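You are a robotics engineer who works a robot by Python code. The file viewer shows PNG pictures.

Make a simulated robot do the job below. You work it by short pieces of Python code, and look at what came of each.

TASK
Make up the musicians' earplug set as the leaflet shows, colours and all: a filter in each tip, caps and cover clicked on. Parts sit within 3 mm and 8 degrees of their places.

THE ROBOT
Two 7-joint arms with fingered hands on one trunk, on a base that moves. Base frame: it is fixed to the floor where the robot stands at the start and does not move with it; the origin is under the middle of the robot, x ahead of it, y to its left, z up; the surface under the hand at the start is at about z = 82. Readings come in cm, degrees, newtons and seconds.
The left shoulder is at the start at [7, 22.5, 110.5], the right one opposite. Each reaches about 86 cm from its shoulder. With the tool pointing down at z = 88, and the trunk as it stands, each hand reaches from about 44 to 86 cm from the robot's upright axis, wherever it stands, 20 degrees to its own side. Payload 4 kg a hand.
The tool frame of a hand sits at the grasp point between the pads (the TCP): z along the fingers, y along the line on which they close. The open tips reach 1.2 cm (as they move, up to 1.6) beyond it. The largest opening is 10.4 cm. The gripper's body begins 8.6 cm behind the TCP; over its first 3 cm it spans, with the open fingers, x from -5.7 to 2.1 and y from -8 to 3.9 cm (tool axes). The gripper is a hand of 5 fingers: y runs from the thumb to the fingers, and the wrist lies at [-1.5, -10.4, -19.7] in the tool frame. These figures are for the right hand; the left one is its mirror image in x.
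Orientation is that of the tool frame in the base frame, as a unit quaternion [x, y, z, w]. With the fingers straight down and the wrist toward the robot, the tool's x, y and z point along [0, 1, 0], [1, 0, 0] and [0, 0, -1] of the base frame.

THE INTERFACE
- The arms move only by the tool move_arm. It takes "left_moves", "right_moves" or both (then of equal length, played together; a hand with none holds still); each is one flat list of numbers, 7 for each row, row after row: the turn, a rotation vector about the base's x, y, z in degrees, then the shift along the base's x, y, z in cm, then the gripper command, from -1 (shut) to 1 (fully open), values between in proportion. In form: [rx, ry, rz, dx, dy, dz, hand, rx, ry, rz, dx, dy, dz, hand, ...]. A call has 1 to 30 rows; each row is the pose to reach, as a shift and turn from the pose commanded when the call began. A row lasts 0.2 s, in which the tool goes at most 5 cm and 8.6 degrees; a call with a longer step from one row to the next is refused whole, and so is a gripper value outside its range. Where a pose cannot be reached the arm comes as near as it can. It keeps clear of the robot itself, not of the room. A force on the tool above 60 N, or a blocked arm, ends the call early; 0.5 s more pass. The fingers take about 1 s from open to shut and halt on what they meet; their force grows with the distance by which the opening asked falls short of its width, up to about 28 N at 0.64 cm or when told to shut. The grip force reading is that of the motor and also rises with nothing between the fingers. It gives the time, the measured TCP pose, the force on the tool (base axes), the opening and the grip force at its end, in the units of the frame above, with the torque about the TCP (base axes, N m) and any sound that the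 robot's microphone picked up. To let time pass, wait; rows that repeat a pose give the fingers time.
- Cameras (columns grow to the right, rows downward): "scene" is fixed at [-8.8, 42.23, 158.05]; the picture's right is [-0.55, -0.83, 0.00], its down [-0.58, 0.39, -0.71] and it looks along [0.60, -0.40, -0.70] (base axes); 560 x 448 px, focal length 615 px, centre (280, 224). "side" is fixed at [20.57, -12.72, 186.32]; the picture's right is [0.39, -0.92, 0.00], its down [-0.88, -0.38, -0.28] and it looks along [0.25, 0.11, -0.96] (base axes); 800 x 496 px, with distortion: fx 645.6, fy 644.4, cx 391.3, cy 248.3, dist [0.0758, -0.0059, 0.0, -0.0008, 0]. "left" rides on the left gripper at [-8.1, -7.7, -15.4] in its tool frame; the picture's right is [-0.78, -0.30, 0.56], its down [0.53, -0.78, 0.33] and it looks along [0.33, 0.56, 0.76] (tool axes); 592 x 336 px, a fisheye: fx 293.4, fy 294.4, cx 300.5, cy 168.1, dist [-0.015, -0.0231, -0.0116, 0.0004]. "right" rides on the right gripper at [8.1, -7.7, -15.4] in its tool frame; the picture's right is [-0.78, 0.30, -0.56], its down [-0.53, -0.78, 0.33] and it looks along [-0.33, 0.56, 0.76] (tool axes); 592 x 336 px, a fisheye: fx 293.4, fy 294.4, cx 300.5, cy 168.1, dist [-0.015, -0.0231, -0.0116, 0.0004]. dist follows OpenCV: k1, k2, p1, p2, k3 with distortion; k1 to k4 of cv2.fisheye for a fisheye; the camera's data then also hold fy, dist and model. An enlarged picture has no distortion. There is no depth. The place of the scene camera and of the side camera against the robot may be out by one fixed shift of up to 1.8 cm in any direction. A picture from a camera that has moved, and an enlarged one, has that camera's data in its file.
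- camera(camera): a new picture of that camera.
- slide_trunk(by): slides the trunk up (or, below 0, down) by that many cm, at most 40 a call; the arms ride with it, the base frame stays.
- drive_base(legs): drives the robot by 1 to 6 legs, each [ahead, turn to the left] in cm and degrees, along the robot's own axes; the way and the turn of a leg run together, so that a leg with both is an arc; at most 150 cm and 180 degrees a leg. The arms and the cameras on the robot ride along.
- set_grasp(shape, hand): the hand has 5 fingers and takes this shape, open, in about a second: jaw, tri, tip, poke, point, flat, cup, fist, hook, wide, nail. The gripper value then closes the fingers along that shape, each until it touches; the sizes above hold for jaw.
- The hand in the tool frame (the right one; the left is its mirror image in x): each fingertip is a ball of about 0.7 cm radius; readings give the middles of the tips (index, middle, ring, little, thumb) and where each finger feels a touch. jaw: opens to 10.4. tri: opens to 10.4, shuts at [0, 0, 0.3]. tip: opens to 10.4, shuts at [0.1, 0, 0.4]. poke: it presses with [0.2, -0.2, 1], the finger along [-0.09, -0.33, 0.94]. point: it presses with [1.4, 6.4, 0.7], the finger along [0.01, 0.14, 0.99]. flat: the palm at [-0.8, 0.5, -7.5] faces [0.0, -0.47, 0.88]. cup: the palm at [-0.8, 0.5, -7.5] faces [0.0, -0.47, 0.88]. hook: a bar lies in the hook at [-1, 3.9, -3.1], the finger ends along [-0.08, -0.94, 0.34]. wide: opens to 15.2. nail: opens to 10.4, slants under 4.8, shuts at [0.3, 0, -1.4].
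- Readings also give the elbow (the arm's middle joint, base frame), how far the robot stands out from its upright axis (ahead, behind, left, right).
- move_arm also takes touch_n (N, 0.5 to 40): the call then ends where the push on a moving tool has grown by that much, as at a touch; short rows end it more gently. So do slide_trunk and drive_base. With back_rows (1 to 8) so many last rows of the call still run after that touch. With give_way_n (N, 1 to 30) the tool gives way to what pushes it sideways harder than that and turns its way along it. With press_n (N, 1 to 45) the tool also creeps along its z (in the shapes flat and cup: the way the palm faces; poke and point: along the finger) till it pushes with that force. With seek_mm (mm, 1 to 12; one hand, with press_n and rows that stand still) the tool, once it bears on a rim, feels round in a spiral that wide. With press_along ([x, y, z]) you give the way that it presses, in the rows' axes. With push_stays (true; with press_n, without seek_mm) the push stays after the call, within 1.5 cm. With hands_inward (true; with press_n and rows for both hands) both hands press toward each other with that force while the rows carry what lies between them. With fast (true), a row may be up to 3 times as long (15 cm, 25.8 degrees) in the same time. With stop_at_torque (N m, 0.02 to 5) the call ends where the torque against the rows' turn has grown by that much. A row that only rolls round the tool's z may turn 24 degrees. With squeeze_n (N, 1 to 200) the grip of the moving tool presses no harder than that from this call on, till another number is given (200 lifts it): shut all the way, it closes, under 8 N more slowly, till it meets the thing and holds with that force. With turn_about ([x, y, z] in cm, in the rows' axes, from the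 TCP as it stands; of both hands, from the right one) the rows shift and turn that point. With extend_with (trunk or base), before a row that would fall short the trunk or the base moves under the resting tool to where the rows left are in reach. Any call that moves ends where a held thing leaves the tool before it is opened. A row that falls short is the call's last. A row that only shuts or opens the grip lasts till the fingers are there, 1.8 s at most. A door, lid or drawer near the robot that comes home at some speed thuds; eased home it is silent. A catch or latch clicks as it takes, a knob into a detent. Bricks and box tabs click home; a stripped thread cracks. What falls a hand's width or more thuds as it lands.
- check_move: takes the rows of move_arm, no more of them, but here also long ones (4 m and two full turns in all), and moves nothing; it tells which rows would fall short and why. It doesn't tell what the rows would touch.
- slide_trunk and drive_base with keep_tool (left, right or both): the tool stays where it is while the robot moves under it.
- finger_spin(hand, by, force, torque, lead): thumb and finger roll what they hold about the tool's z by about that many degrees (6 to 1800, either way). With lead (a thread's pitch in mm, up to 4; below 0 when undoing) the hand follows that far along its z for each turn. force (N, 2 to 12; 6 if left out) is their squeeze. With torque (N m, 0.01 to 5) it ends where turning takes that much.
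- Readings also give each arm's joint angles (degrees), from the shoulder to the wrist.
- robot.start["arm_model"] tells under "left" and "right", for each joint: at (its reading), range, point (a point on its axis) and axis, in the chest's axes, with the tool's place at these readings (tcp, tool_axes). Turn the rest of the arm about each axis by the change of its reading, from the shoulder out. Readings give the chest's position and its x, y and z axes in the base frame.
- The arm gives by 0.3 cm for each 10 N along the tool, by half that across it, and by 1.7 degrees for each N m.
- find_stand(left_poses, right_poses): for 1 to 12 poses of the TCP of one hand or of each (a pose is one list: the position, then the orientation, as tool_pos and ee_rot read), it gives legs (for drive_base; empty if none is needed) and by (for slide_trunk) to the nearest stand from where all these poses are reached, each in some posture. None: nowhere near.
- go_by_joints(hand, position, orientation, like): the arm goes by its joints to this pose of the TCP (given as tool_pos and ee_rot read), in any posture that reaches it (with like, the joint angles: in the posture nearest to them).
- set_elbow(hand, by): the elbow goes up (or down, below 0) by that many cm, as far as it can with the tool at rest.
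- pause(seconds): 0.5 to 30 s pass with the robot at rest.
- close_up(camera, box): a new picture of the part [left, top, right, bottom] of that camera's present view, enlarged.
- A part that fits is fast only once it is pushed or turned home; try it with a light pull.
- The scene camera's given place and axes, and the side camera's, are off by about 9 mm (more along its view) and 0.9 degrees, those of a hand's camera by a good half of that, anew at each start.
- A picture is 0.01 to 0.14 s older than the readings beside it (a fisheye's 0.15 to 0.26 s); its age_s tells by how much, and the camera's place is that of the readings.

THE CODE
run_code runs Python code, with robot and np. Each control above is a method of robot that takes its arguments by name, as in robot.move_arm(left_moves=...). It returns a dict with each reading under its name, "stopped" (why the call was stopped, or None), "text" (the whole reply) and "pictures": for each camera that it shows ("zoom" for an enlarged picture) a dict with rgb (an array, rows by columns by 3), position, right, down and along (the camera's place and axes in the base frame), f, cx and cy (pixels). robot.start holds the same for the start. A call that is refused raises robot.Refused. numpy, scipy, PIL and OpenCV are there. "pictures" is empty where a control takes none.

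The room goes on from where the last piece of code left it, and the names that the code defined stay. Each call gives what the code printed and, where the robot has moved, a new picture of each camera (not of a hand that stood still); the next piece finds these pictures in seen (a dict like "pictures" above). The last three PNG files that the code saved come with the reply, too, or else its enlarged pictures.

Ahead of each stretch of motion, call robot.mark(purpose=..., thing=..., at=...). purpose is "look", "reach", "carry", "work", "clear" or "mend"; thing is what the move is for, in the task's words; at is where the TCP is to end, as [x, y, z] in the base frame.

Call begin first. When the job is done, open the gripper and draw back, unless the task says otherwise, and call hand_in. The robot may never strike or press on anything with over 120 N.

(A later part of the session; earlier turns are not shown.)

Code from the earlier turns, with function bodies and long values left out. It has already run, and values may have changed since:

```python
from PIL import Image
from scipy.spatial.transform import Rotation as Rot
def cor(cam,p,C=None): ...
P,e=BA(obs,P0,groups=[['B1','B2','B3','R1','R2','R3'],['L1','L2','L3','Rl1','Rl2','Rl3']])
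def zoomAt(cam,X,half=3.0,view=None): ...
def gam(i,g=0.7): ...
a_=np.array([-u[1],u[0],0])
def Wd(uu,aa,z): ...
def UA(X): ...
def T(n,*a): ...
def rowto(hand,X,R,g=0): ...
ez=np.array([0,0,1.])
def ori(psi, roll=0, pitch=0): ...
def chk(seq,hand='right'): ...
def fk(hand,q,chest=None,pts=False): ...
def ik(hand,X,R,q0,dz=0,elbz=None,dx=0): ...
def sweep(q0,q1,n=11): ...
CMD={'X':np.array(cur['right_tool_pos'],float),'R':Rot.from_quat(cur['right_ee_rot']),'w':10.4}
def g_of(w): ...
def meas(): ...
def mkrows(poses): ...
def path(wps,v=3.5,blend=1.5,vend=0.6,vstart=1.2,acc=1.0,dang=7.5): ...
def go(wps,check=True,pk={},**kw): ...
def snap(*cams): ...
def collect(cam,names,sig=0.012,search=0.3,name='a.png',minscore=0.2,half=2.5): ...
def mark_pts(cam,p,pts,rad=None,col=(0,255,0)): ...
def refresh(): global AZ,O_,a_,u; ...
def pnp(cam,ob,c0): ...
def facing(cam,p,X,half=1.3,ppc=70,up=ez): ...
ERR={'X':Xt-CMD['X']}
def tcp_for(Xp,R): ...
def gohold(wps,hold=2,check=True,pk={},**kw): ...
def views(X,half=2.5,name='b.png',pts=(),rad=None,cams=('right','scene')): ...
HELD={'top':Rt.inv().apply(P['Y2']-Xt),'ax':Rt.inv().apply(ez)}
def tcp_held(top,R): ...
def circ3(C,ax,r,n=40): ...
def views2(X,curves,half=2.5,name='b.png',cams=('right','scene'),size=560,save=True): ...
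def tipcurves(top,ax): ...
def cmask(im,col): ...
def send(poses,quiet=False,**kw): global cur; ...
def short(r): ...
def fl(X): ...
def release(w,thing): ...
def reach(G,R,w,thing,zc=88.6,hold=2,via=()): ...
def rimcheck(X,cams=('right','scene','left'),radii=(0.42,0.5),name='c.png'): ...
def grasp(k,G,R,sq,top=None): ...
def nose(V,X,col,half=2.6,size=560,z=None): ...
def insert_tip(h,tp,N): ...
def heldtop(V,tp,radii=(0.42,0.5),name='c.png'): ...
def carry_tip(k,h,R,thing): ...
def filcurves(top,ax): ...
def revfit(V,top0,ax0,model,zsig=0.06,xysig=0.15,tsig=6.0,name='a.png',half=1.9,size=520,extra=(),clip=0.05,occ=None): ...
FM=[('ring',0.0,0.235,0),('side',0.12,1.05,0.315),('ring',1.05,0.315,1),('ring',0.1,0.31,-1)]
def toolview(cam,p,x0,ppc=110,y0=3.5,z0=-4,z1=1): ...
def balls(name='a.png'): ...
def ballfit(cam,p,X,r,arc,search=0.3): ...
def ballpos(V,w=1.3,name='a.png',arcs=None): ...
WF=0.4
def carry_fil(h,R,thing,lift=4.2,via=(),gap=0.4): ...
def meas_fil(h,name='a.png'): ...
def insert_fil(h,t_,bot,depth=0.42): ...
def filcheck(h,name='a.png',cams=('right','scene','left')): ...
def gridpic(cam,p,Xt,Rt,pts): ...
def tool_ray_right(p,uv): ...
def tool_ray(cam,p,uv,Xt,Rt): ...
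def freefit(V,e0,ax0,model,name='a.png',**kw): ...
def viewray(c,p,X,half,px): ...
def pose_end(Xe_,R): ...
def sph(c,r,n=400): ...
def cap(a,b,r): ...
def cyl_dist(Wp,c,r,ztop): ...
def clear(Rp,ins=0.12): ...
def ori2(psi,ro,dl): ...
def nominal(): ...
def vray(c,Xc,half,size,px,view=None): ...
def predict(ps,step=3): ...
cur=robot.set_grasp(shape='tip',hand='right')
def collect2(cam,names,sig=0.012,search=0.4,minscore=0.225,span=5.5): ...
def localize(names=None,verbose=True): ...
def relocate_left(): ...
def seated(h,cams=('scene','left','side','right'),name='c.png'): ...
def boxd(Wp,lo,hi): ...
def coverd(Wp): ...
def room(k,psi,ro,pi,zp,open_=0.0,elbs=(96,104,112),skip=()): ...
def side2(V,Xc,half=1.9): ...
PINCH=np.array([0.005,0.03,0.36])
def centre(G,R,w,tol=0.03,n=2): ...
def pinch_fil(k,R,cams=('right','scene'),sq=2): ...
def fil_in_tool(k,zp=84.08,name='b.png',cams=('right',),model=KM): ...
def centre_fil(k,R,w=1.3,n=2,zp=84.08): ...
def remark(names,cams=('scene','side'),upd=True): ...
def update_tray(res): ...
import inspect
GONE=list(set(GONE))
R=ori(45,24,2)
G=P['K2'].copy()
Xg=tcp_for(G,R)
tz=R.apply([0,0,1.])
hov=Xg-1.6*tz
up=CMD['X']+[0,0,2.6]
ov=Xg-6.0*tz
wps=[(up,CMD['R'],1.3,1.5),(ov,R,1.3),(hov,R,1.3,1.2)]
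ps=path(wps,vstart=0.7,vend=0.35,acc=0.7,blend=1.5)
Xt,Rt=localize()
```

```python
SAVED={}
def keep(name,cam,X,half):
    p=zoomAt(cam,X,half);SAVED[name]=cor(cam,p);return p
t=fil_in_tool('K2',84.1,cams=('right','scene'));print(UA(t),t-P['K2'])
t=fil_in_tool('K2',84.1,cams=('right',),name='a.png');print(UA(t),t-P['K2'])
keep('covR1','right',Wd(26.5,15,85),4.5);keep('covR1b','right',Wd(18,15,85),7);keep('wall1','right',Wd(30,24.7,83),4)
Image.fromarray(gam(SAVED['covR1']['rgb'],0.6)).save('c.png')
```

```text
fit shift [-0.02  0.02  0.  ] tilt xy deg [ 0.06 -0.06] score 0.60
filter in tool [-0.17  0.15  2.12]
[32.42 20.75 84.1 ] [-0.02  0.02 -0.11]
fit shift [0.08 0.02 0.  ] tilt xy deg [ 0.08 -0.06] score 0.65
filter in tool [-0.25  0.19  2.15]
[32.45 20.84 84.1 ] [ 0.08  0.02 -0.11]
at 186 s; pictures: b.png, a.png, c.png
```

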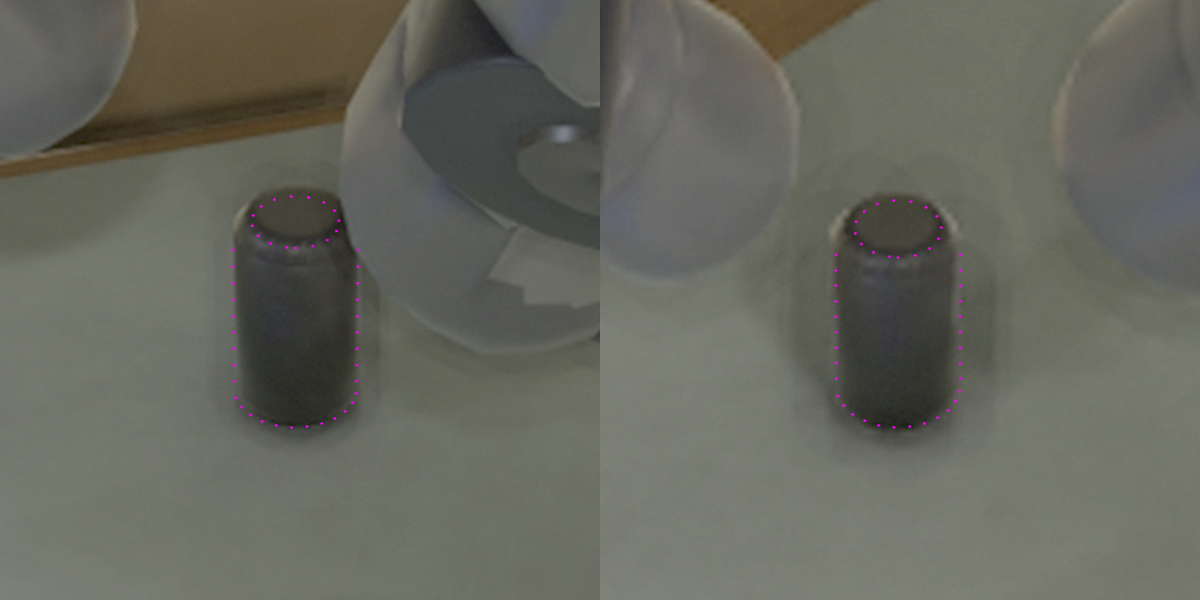

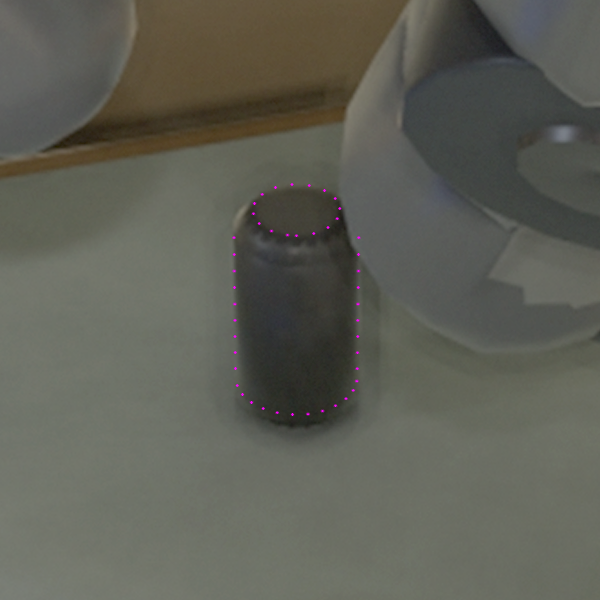

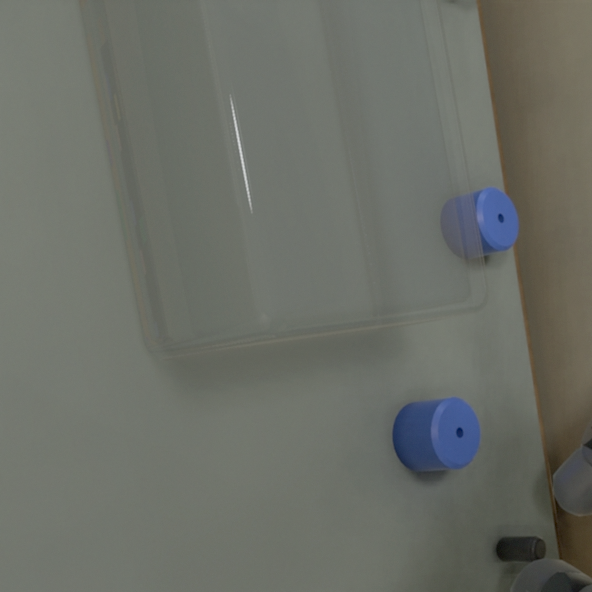

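```python
R=CMD['R']
G=P['K2']+np.array([-0.02,0.02,0]);G[2]=84.08;P['K2'][:2]=G[:2]
Xg=tcp_for(G,R);print(Rt.inv().apply(Xg-CMD['X']))
mid=Xg-0.9*R.apply([0,0,1.])
gohold([(mid,R,1.3,0.8),(Xg,R,1.3,0.6)],hold=3,pk=dict(vstart=0.5,vend=0.3,acc=0.7,blend=0.4),touch_n=3)
Xt,Rt=localize();G=fil_in_tool('K2',84.08,cams=('right','scene'));print('pinch - target',Rt.inv().apply(Xt+Rt.apply(PINCH)-G))
```

```text
[-0.17  0.11  1.77]
t 187.8 uaz [32.34 20.86 84.27] F [-0.3, -1.3, -0.5] w 1.43 gf 0.1 stop  | right_mean force: [-0.11, 0.01, 0.91]
marks 3/3 true-cmd [-0.08 -0.14 -0.09] [-0.17  0.    0.1 ] []
fit shift [ 0.05 -0.03 -0.  ] tilt xy deg [0.07 0.07] score 0.63
filter in tool [0.   0.04 0.36]
pinch - target [ 0.   -0.01  0.  ]
at 188 s; pictures: scene, right, side, b.png
```

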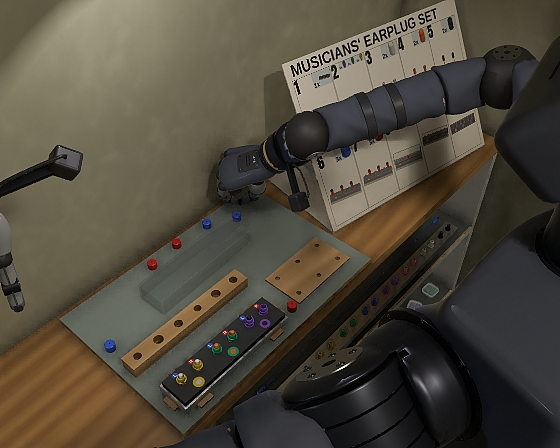

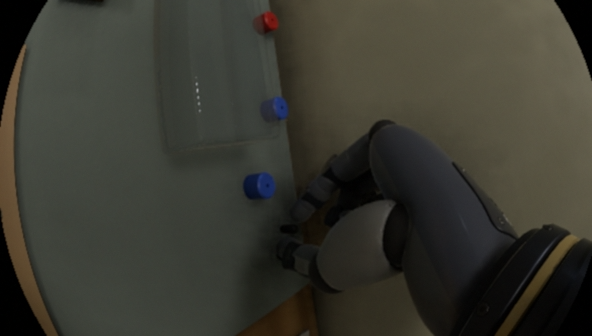

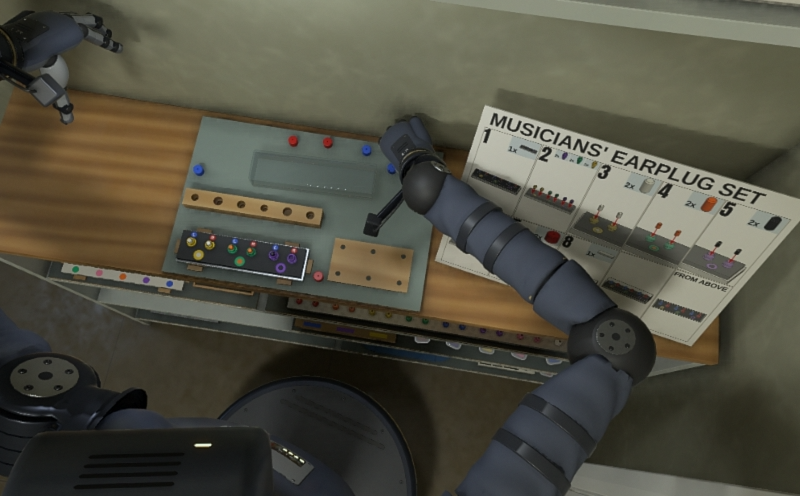

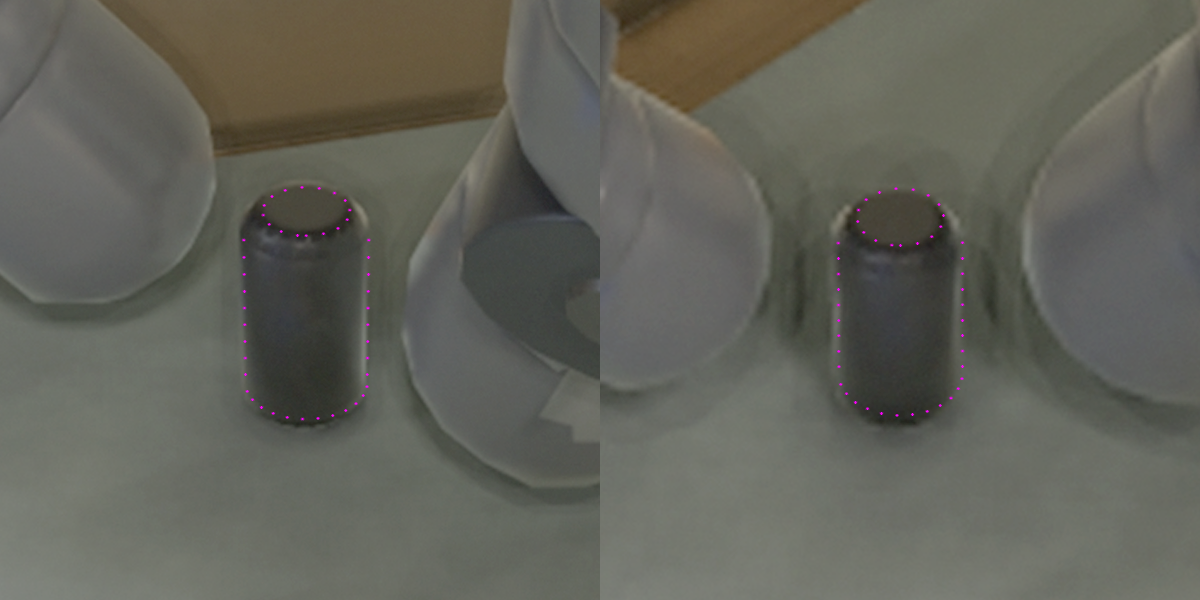

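```python
V={c:zoomAt(c,G,3.0) for c in ('right','scene')}
try:
    B=ballpos(V,1.3)
    m=(B[0]+B[1])/2;d=B[0]-B[1];d/=np.linalg.norm(d);nrm=np.cross(d,ez);nrm/=np.linalg.norm(nrm)
    print('filter off the line',(G-m)@nrm,'along',(G-m)@d,'tool x',Rt.apply([1,0,0])@nrm)
except Exception as e: print(e)
print(cur.get('right_touch'),cur['right_mean force'])
```

```text
ball [0.02 1.36 0.48] [0.02 0.02] z 84.00
ball [-0.01 -1.34  0.37] [0.02 0.02] z 84.03
filter off the line -0.02075061273045157 along 0.026373126376869584 tool x -0.9129308907909032
None [-0.11, 0.01, 0.91]
at 188 s; pictures: a.png
```

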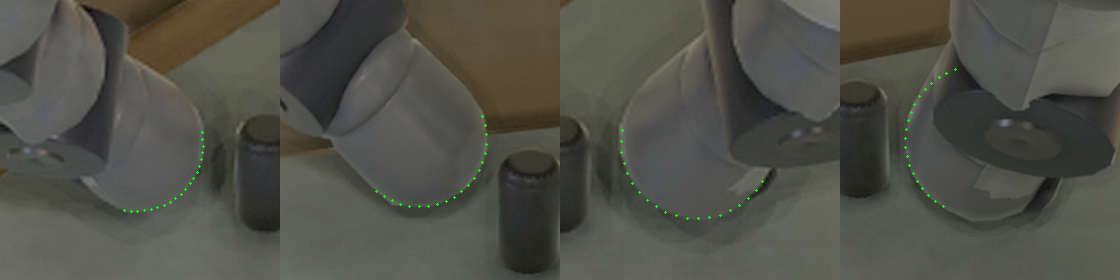

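```python
send([(CMD['X']+[0,0,0.06],R,1.3)]*4)
Xt,Rt=localize();G=fil_in_tool('K2',84.1,cams=('right','scene'));print('pinch - target',Rt.inv().apply(Xt+Rt.apply(PINCH)-G))
V={c:zoomAt(c,G,3.0) for c in ('right','scene')}
B=ballpos(V,1.3)
m=(B[0]+B[1])/2;d=B[0]-B[1];d/=np.linalg.norm(d);nrm=np.cross(d,ez);nrm/=np.linalg.norm(nrm)
print('filter off the line',(G-m)@nrm,'along',(G-m)@d)
```

```text
t 188.7 uaz [32.43 20.88 84.45] F [-0.4, 0.1, 0.3] w 1.43 gf 0.1 stop  | right_mean force: [-0.01, 0.21, -0.19]
marks 3/3 true-cmd [-0.05 -0.13 -0.07] [-0.13 -0.01  0.13] []
fit shift [ 0.05 -0.03 -0.  ] tilt xy deg [-0.01 -0.04] score 0.63
filter in tool [0.04 0.01 0.41]
pinch - target [-0.03  0.02 -0.05]
ball [0.03 1.36 0.47] [0.02 0.02] z 84.09
ball [ 0.01 -1.35  0.33] [0.02 0.02] z 84.14
filter off the line -0.014501611463253088 along 0.005259127331573903
at 189 s; pictures: scene, side, b.png, a.png
```

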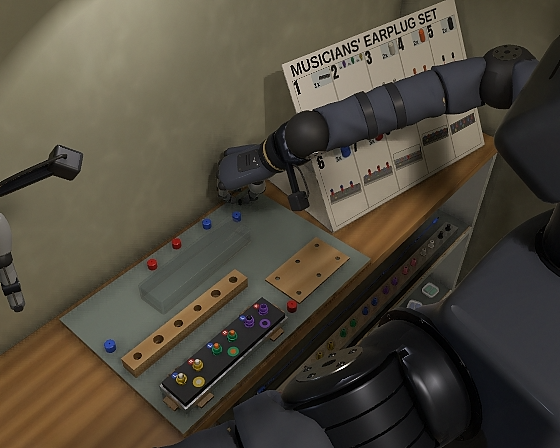

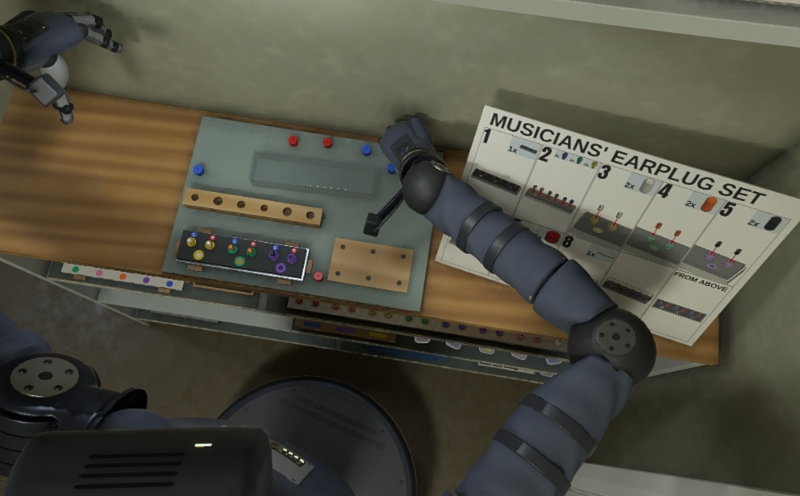

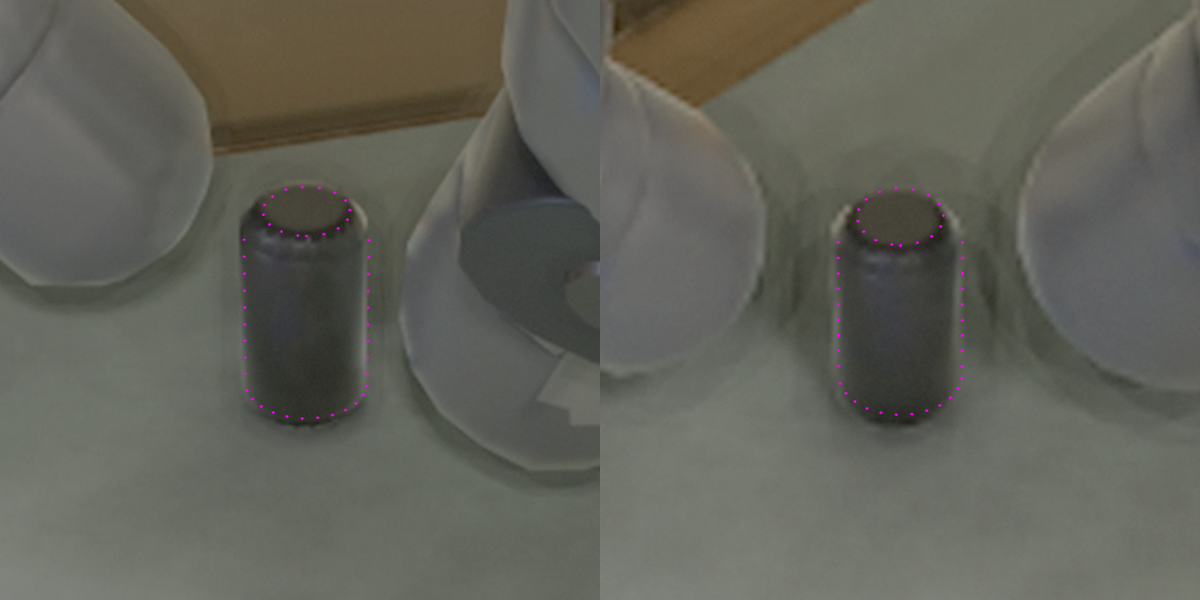

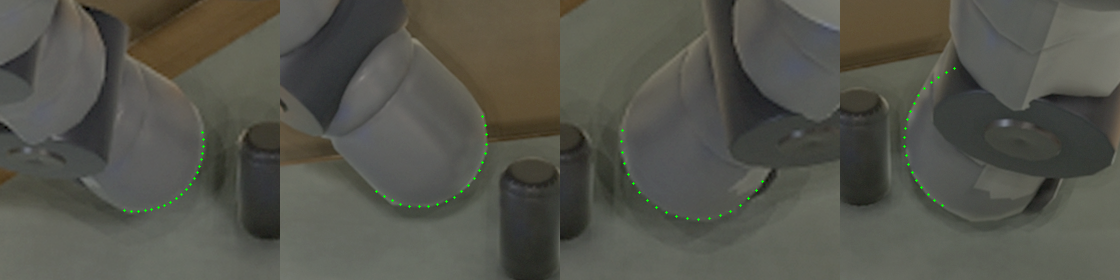

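```python
P['K2'][:2]=G[:2]
ok=pinch_fil('K2',R);print(ok,cur.get('right_touch'))
```

```text
t 190.0 uaz [32.42 20.88 84.44] F [-0.4, -0.7, -0.3] w 0.83 gf 1.7 stop  | right_mean force: [0.23, 0.17, 0.18] / right_touch: [[0.12, 0.39, 0.22], -, -, -, [0.08, -0.14, 0.27]]
marks 3/3 true-cmd [-0.06 -0.12 -0.07] [-0.14  0.02  0.13] []
fit shift [0.08 0.14 0.02] tilt xy deg [3.02 6.54] score 0.62
held [-0.02  0.17  0.29]
False [[0.12, 0.39, 0.22], None, None, None, [0.08, -0.14, 0.27]]
at 190 s; pictures: scene, right, side, b.png
```

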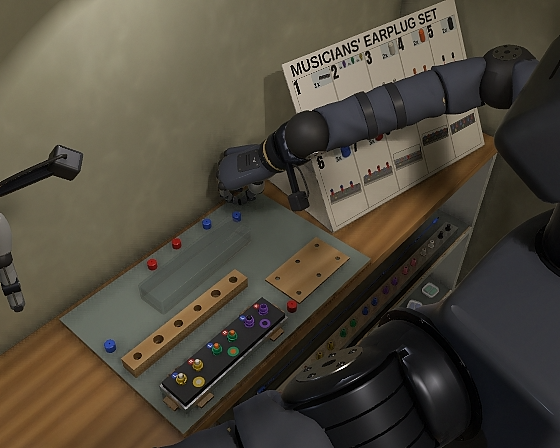

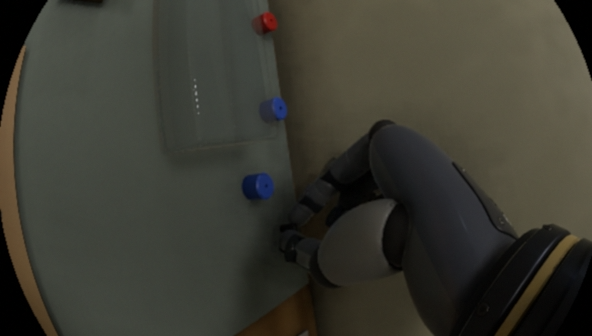

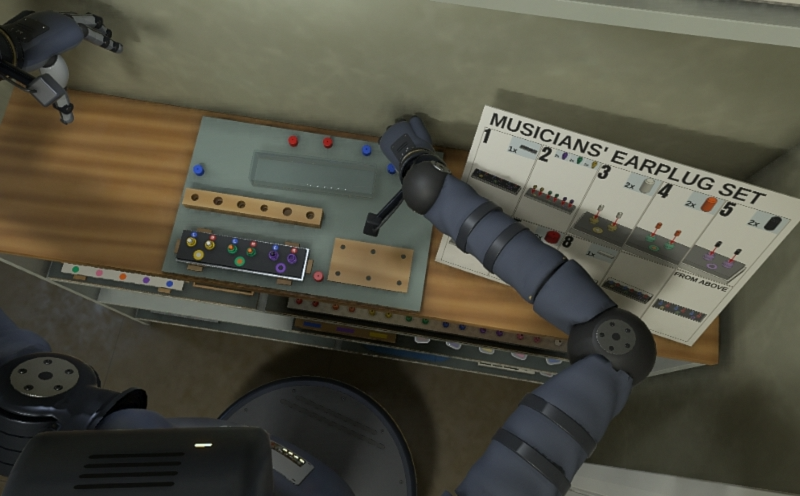

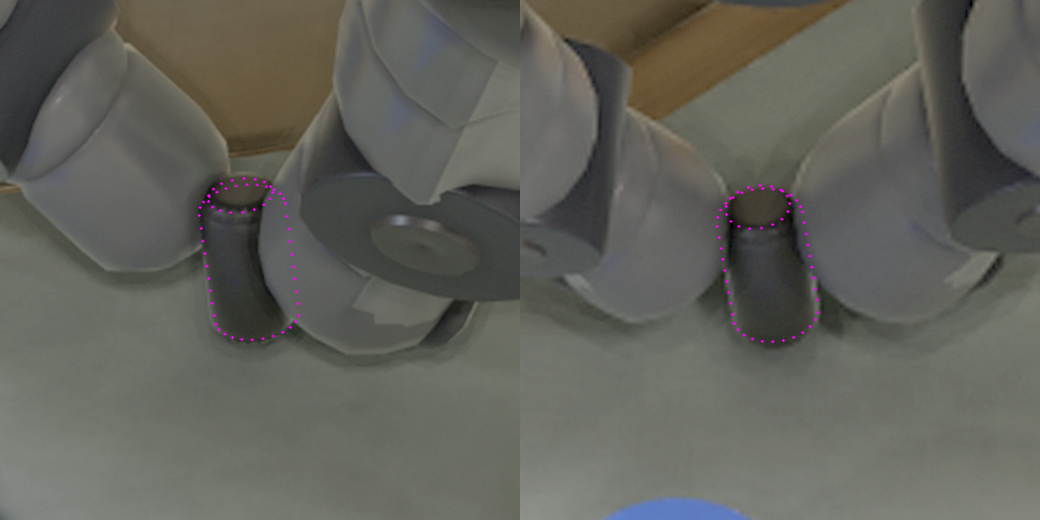

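```python
GONE.append('K2')
robot.mark(purpose='carry',thing='black filter',at=fl(tcp_held(P['T6']+0.9*ez,ori(60,24,2))))
X0=CMD['X'].copy()
send([(X0+[0,0,0.12],R,WF),(X0+[0,0,0.3],R,WF)]+[(X0+[0,0,0.35],R,WF)]*3)
Xt,Rt=localize();tp=Xt+Rt.apply(HELD['top']);V={c:zoomAt(c,tp-0.5*ez,2.4) for c in ('right','scene')}
t_,ax=revfit(V,tp,Rt.apply(HELD['ax']),FM,name='b.png')
print('held',HELD['top'],'->',Rt.inv().apply(t_-Xt))
```

```text
t 191.2 uaz [32.34 20.94 84.7 ] F [-0.4, 0.2, -0.6] w 0.77 gf 1.9 stop  | right_mean force: [-0.08, -0.13, -0.11] / right_touch: [[0.08, 0.28, 0.36], -, -, -, [0.13, -0.25, 0.36]]
marks 3/3 true-cmd [-0.02 -0.1  -0.05] [-0.16 -0.01  0.14] []
fit shift [-0.03 -0.01  0.01] tilt xy deg [0.98 7.28] score 0.70
held [-0.02  0.17  0.29] -> [-0.    0.15  0.27]
at 191 s; pictures: scene, right, side, b.png
```

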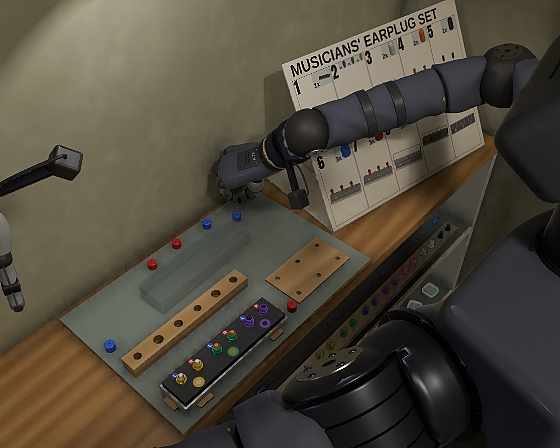

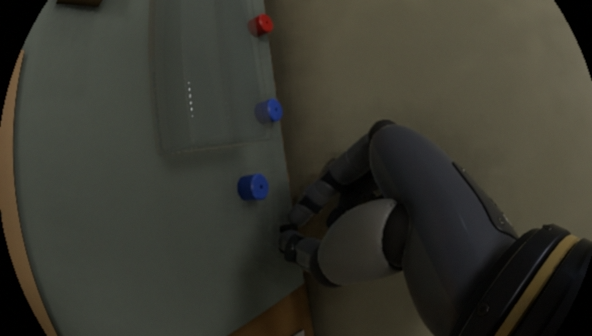

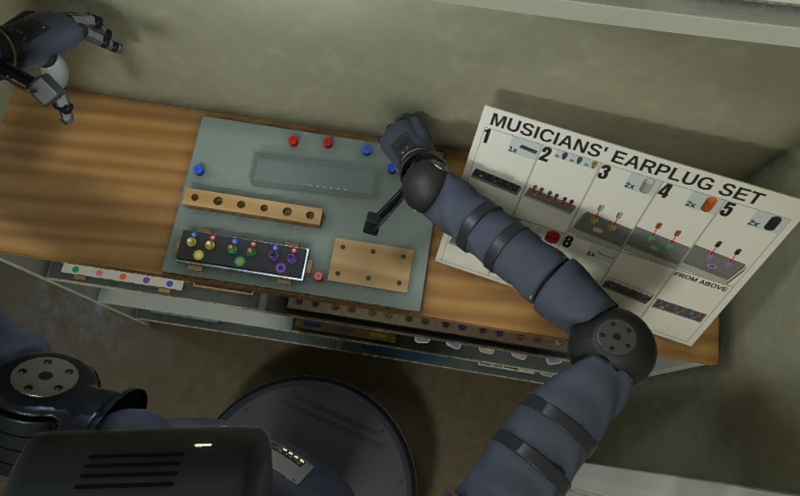

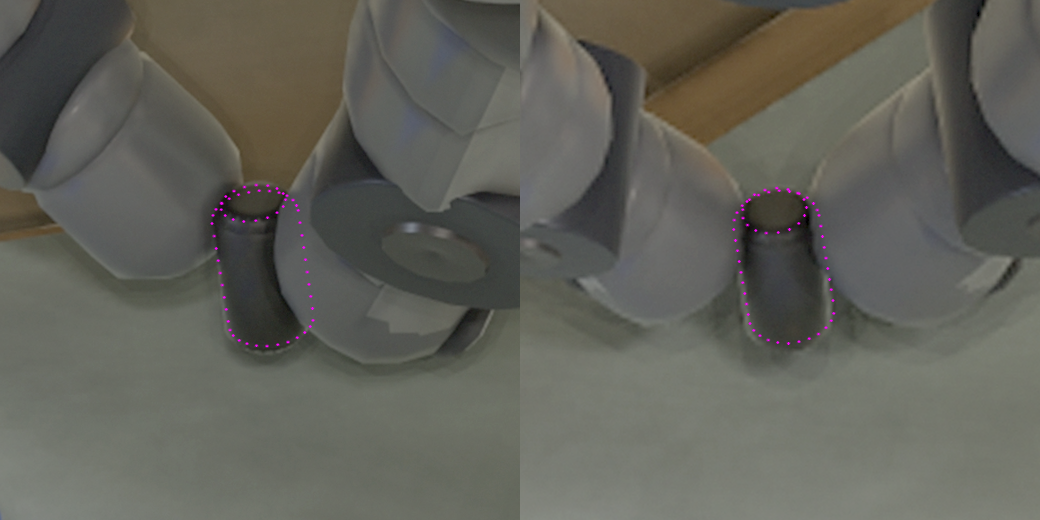

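```python
HELD['top']=Rt.inv().apply(t_-Xt);HELD['ax']=Rt.inv().apply(ax)
def upright(R):
    return Rot.align_vectors([ez],[R.apply(HELD['ax'])])[0]*R
Rp=upright(ori(58,24,2));print(np.degrees((Rp*ori(58,24,2).inv()).as_rotvec()))
ERR['X']=np.array([0.1,-0.12,-0.12])
T_=P['T6'];top=T_+(0.45+1.2)*ez
Xh=tcp_held(top,Rp);up=CMD['X']+[0,0,4.6]-1.0*a_;ov=Xh+[0,0,0.9]
print(UA(up),UA(ov),UA(Xh))
gohold([(up,CMD['R'],WF,1.5),(ov,Rp,WF),(Xh,Rp,WF)],hold=3,pk=dict(vstart=0.5,vend=0.3,acc=0.7,blend=1.0))
t_,bot=meas_fil('H6')
```

```text
[7.17 0.61 0.  ]
[32.28 19.76 89.51] [16.08 -0.3  89.18] [16.08 -0.3  88.28]
t 194.8 uaz [16.12 -0.23 88.14] F [0.5, -1.0, 0.2] w 0.54 gf 1.4 stop  | right_mean force: [-0.16, -0.34, 0.27] / right_touch: [[0.14, 0.45, 0.34], -, -, -, [0.1, -0.29, 0.42]]
marks 8/8 true-cmd [ 0.1  -0.08 -0.15] [-0.27  0.26 -0.03] []
fit shift [-0.09 -0.02  0.05] tilt xy deg [-0.05 -1.82] score 0.66
bottom - rim [-0.09  0.06  0.46] top - rim [-0.09  0.02  1.66]
at 195 s; pictures: scene, right, side, a.png
```

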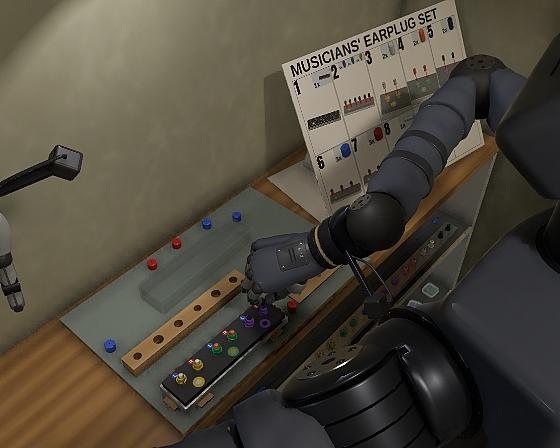

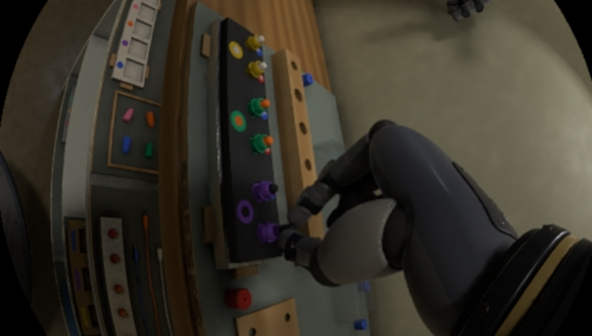

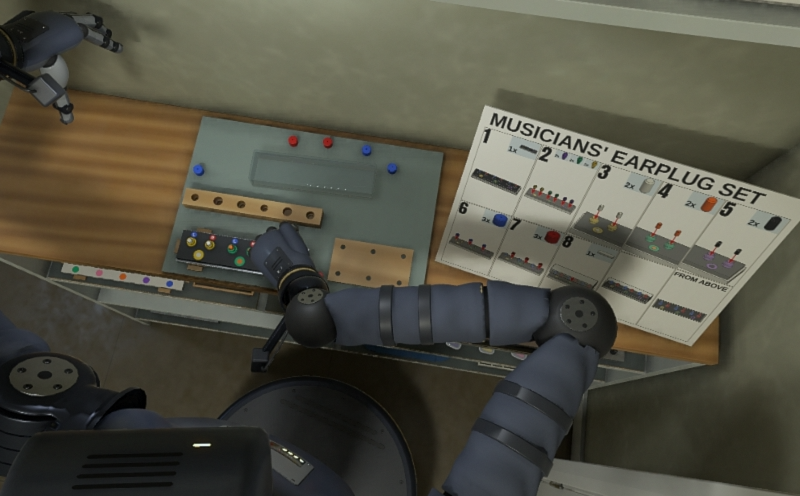

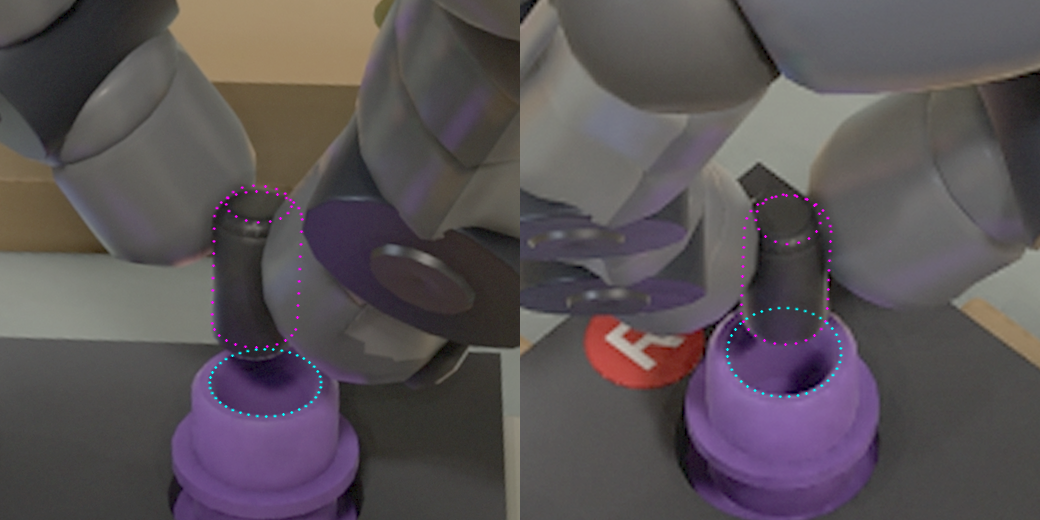

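```python
t_,bot=insert_fil('H6',t_,bot,depth=0.36)
```

```text
t 196.6 uaz [16.38 -0.12 87.19] F [-0.7, 0.2, 1.2] w 0.56 gf 2.3 stop  | right_mean force: [0.12, 0.01, 0.53] / right_touch: [[0.19, 0.24, 0.29], -, -, -, [0.04, -0.26, 0.29]]
marks 7/7 true-cmd [ 0.1  -0.09 -0.12] [-0.26  0.24 -0.01] []
fit shift [ 0.   -0.02 -0.  ] tilt xy deg [-0.18 -0.77] score 0.66
bottom - rim [ 0.01 -0.05 -0.33] top - rim [ 0.01 -0.07  0.87]
at 197 s; pictures: scene, right, side, a.png
```

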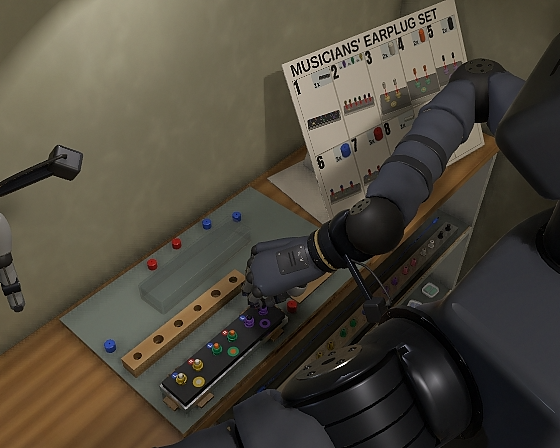

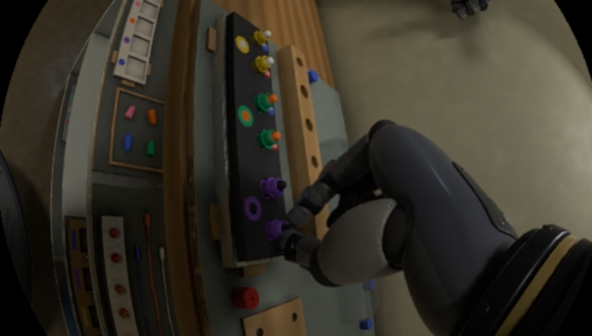

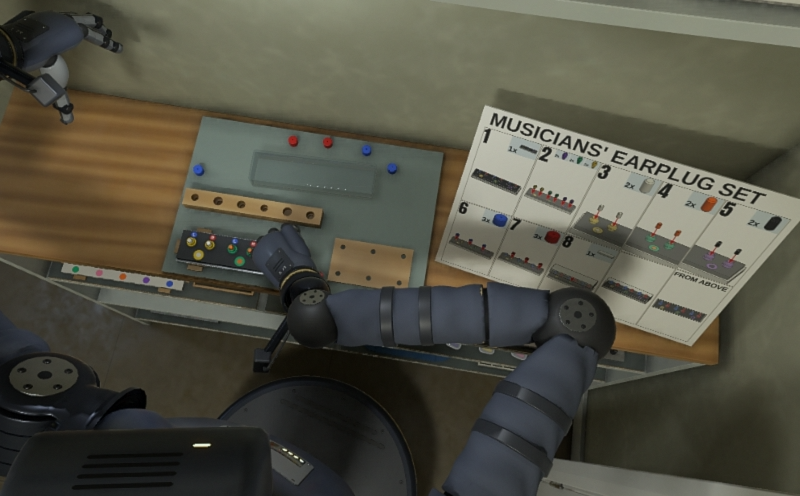

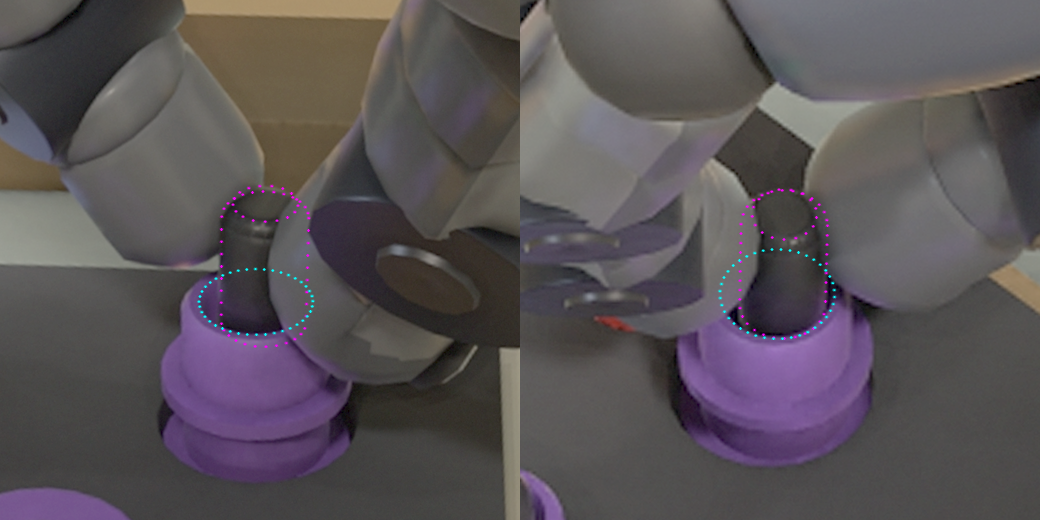

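```python
release(1.3,'black filter')
snap()
t=filcheck('H6',cams=('right','scene'))
for k in ('B3','B2'):
    for o in [(45,0,2),(60,0,2),(90,0,2),(45,10,2),(60,10,2),(90,10,2),(50,20,2),(70,20,2),(90,20,2),(60,25,2),(90,25,2)]:
        room(k,*o,84.05,open_=0.5,skip=GONE,elbs=(110,))
```

```text
fit shift [ 0.01 -0.    0.  ] tilt xy deg [-2.    2.61] score 0.88
H6 filter top - rim [ 0.01 -0.    0.4 ]
B3 45 0 2 wall 0.60(9) cover 1.44(0) rack 12.99(1) other 1.49 B2 leaf 0.4  | elb110 fore -0.9 e0.0
B3 60 0 2 wall 0.24(9) cover 0.98(0) rack 12.28(1) other 1.30 B2 leaf -2.2  | elb110 fore -3.5 e0.0
B3 90 0 2 wall 0.44(10) cover -0.28(1) rack 10.93(2) other 1.81 B2 leaf -0.4  | elb110 fore -4.7 e0.0
B3 45 10 2 wall 1.74(9) cover 1.45(0) rack 12.10(15) other 1.39 B2 leaf 3.4  | elb110 fore 2.1 e0.0
B3 60 10 2 wall 1.63(9) cover 0.84(2) rack 11.81(2) other 1.28 B2 leaf 0.8  | elb110 fore -0.5 e0.0
B3 90 10 2 wall 2.15(9) cover -0.50(1) rack 10.44(2) other 1.97 B2 leaf -3.3  | elb110 fore -4.6 e0.0
B3 50 20 2 wall 2.63(6) cover 0.84(2) rack 10.77(3) other 1.24 B2 leaf 5.3  | elb110 fore 4.0 e0.0
B3 70 20 2 wall 2.85(6) cover -0.17(2) rack 10.15(3) other 1.44 B2 leaf 1.7  | elb110 fore 0.4 e0.0
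B3 90 20 2 wall 3.37(6) cover -0.71(1) rack 9.96(2) other 2.11 B2 leaf -1.9  | elb110 fore -3.2 e0.0
B3 60 25 2 wall 3.21(6) cover 0.06(2) rack 9.66(3) other 1.26 B2 leaf 4.7  | elb110 fore 3.4 e0.0
B3 90 25 2 wall 3.96(6) cover -0.81(1) rack 9.67(3) other 2.18 B2 leaf -0.8  | elb110 fore -2.1 e0.0
B2 45 0 2 wall -1.96(9) cover 0.00(12) rack 11.23(15) other 1.52 B3 leaf 3.4  | elb110 fore 1.0 e0.0
B2 60 0 2 wall -2.32(9) cover 0.64(12) rack 12.07(12) other 1.33 B3 leaf 1.9  | elb110 fore -1.0 e0.0
B2 90 0 2 wall -2.12(10) cover 2.21(12) rack 11.34(1) other 1.87 B3 leaf 3.9  | elb110 fore -2.4 e0.0
B2 45 10 2 wall -0.82(9) cover -0.23(12) rack 10.12(15) other 1.67 B3 leaf 6.2  | elb110 fore 3.7 e0.0
B2 60 10 2 wall -0.93(9) cover 0.31(13) rack 11.02(15) other 1.34 B3 leaf 3.7  | elb110 fore 1.4 e0.0
B2 90 10 2 wall -0.41(9) cover 1.88(12) rack 10.86(2) other 1.63 B3 leaf 1.9  | elb110 fore -2.3 e0.0
B2 50 20 2 wall 0.07(6) cover -0.32(13) rack 9.25(15) other 1.62 B3 leaf 7.9  | elb110 fore 5.3 e0.0
B2 70 20 2 wall 0.29(6) cover 0.31(13) rack 10.41(3) other 1.20 B3 leaf 3.9  | elb110 fore 1.9 e0.0
B2 90 20 2 wall 0.81(6) cover 1.30(2) rack 9.69(3) other 1.39 B3 leaf 1.1  | elb110 fore -1.4 e0.0
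B2 60 25 2 wall 0.65(6) cover -0.43(13) rack 9.30(15) other 1.34 B3 leaf 6.9  | elb110 fore 4.7 e0.0
B2 90 25 2 wall 1.40(6) cover 1.00(2) rack 8.99(3) other 1.26 B3 leaf 1.1  | elb110 fore -0.8 e0.0
at 198 s; pictures: scene, right, side, a.png
```

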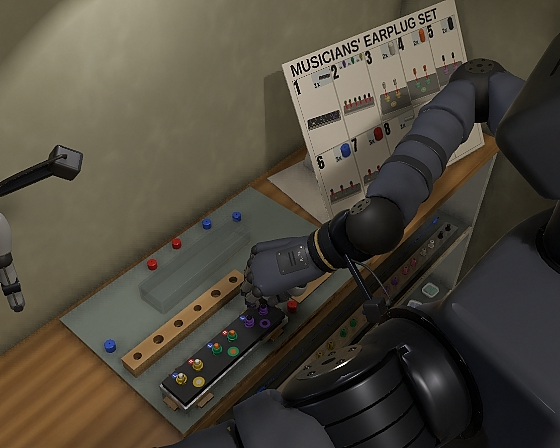

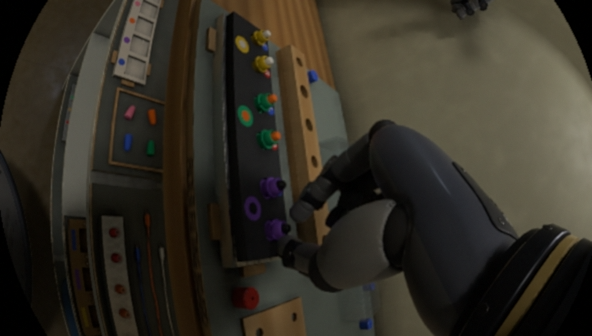

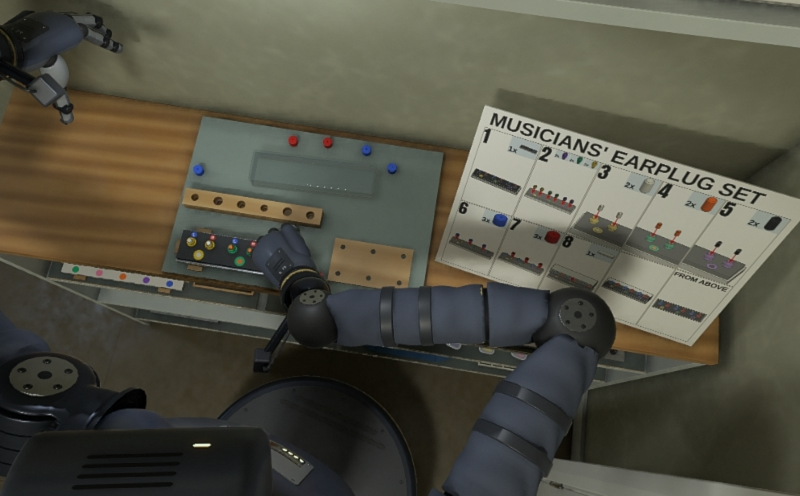

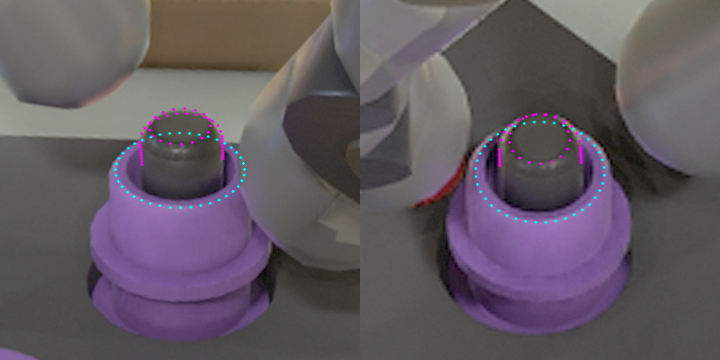

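```python
def chkfull(seq):
    rows=[]
    for X,R in seq: rows+=rowto('right',X,R,-0.5)
    return robot.check_move(right_moves=rows)['text']
up=(CMD['X']+[0,0,3],CMD['R'])
for o in [(90,0,2),(100,0,2),(110,0,2),(90,-10,2),(90,10,2),(90,20,2),(75,-10,2),(60,-15,2),(60,-25,2),(45,-20,2),(120,10,2),(120,20,2),(60,0,2)]:
    R=ori(*o);G=P['B1'].copy();G[2]=84.08;Xg=tcp_for(G,R)
    print(o,chkfull([up,(Xg+[0,0,5],R),(Xg,R)])[:330])
```

```text
(90, 0, 2) right hand would fall short: row 2, 3 (row 2: the arm can't take that pose from this posture; short by 2.1 cm and 4.0 degrees; no clear posture reaches the last pose from here; it does with the tool turned by [13.0, -8.0, 0.0] degrees about the base axes; with extend_with the robot looks for a place from which the rows are in re
(100, 0, 2) right hand would fall short: row 2, 3 (row 2: the arm would meet the robot's body; short by 3.1 cm and 6.0 degrees; no clear posture reaches the last pose from here; it does with the tool turned by [28.0, -11.0, -1.0] degrees about the base axes; with extend_with the robot looks for a place from which the rows are in reach)
righ
(110, 0, 2) right hand would fall short: row 2, 3 (row 2: the arm would meet the robot's body; short by 3.8 cm and 9.0 degrees; no clear posture reaches the last pose from here; it does with the tool turned by [17.0, -25.0, -1.0] degrees about the base axes; with extend_with the robot looks for a place from which the rows are in reach)
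righ
(90, -10, 2) right hand would fall short: row 2, 3 (row 2: the arm would meet the robot's body; short by 3.5 cm and 7.0 degrees; no clear posture reaches the last pose from here; it does with the tool turned by [25.0, -15.0, -4.0] degrees about the base axes; with extend_with the robot looks for a place from which the rows are in reach)
righ
(90, 10, 2) right hand would fall short: row 2, 3 (row 2: the arm would meet the robot's body; short by 0.9 cm and 1.0 degrees; no clear posture reaches the last pose from here; it does with the tool turned by [14.0, 4.0, 3.0] degrees about the base axes; with extend_with the robot looks for a place from which the rows are in reach)
right f
(90, 20, 2) every row is in reach
right fingertips at the last pose, as now bent (base frame): [[45.5, 34.6, 84.3], [45.1, 32.6, 89.4], [46.4, 32.5, 90.7], [47.3, 32.6, 91.6], [46.3, 32.0, 84.3]]
(75, -10, 2) right hand would fall short: row 2, 3 (row 2: the arm would meet the robot's body; short by 1.9 cm and 3.0 degrees; no clear posture reaches the last pose from here; it does with the tool turned by [10.0, -11.0, -2.0] degrees about the base axes; with extend_with the robot looks for a place from which the rows are in reach)
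righ
(60, -15, 2) right hand would fall short: row 2, 3 (row 2: the arm would meet the robot's body; short by 0.7 cm and 1.0 degrees; no clear posture reaches the last pose from here; it does with the base 10.0 cm ahead and 0.0 to the left; it does with the tool turned by [14.0, -4.0, -4.0] degrees about the base axes; with extend_with the robot 
(60, -25, 2) right hand would fall short: row 2, 3 (row 2: the arm would meet the robot's body; short by 1.2 cm and 2.0 degrees; no clear posture reaches the last pose from here; it does with the base 10.0 cm ahead and 0.0 to the left; it does with the tool turned by [13.0, -4.0, -6.0] degrees about the base axes; with extend_with the robot 
(45, -20, 2) every row is in reach
right fingertips at the last pose, as now bent (base frame): [[46.5, 34.5, 84.3], [47.8, 31.6, 88.8], [49.2, 30.3, 89.0], [50.2, 29.6, 89.2], [45.2, 32.1, 84.3]]
(120, 10, 2) right hand would fall short: row 2, 3 (row 2: joint 2 at its end (1 is at the shoulder); short by 3.1 cm and 9.0 degrees; no clear posture reaches the last pose from here; it does with the tool turned by [21.0, -21.0, -1.0] degrees about the base axes; with extend_with the robot looks for a place from which the rows are in reach
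(120, 20, 2) right hand would fall short: row 2, 3 (row 2: the arm would meet the robot's body; short by 1.3 cm and 4.0 degrees; no clear posture reaches the last pose from here; it does with the base 10.0 cm ahead and 0.0 to the left; it does with the tool turned by [11.0, -11.0, -1.0] degrees about the base axes; with extend_with the robot
(60, 0, 2) right hand would fall short: row 2, 3 (row 2: the arm would meet the robot's body; short by 0.4 cm and 0.0 degrees; no clear posture reaches the last pose from here; it does with the base 10.0 cm ahead and 0.0 to the left; it does with the tool turned by [13.0, 7.0, 0.0] degrees about the base axes; with extend_with the robot lo
at 198 s; pictures: scene, side
```

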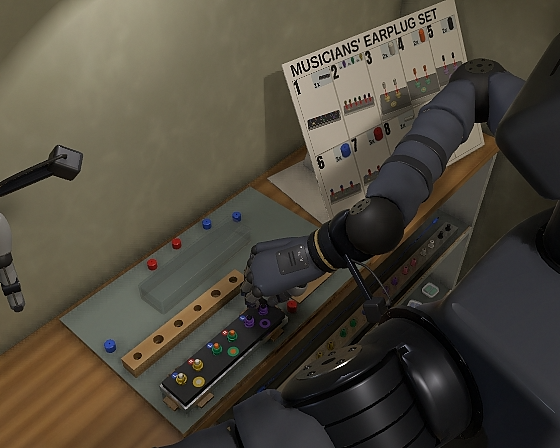

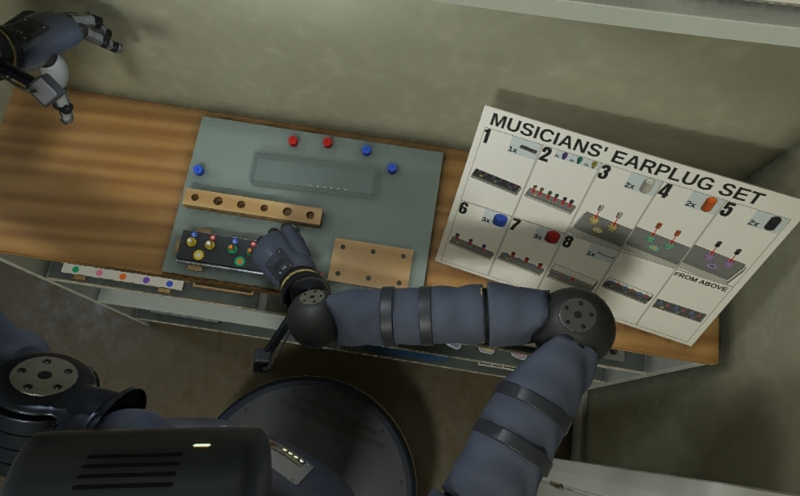

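```python
def okq(G,o,zup=5):
    R=ori(*o);Xg=tcp_for(G,R);t=chkfull([up,(Xg+[0,0,zup],R),(Xg,R)])
    if t.startswith('every'): return 'ok'
    import re;m=re.search(r'short by ([\d.]+)',t);return m.group(1) if m else '?'
G=P['B1'].copy();G[2]=84.08
for ro in (0,10,15,20): print('B1',ro,[(ps,okq(G,(ps,ro,2))) for ps in (30,40,50,60,70)])
for h in ('H1','H2'):
    G=P[h]+1.45*ez
    for ro in (0,10,20,28): print(h,ro,[(ps,okq(G,(ps,ro,2),2)) for ps in (20,30,40,50,60)])
```

```text
B1 0 [(30, '2.0'), (40, '1.0'), (50, '0.4'), (60, '0.4'), (70, '0.7')]
B1 10 [(30, '4.0'), (40, '2.7'), (50, '1.6'), (60, '0.7'), (70, '0.3')]
B1 15 [(30, '4.8'), (40, '3.4'), (50, '2.1'), (60, '1.0'), (70, '4.7')]
B1 20 [(30, '5.7'), (40, '4.3'), (50, '2.8'), (60, '1.4'), (70, '4.9')]
H1 0 [(20, 'ok'), (30, 'ok'), (40, 'ok'), (50, 'ok'), (60, 'ok')]
H1 10 [(20, '2.6'), (30, '1.0'), (40, 'ok'), (50, 'ok'), (60, 'ok')]
H1 20 [(20, '4.4'), (30, '3.2'), (40, '1.8'), (50, '0.9'), (60, 'ok')]
H1 28 [(20, '5.5'), (30, '4.5'), (40, '3.2'), (50, '1.7'), (60, 'ok')]
H2 0 [(20, 'ok'), (30, 'ok'), (40, 'ok'), (50, 'ok'), (60, 'ok')]
H2 10 [(20, '1.8'), (30, 'ok'), (40, 'ok'), (50, 'ok'), (60, 'ok')]
H2 20 [(20, '2.2'), (30, '1.1'), (40, 'ok'), (50, 'ok'), (60, 'ok')]
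H2 28 [(20, '3.5'), (30, '2.4'), (40, '1.1'), (50, 'ok'), (60, 'ok')]
at 198 s; pictures: scene, side
```

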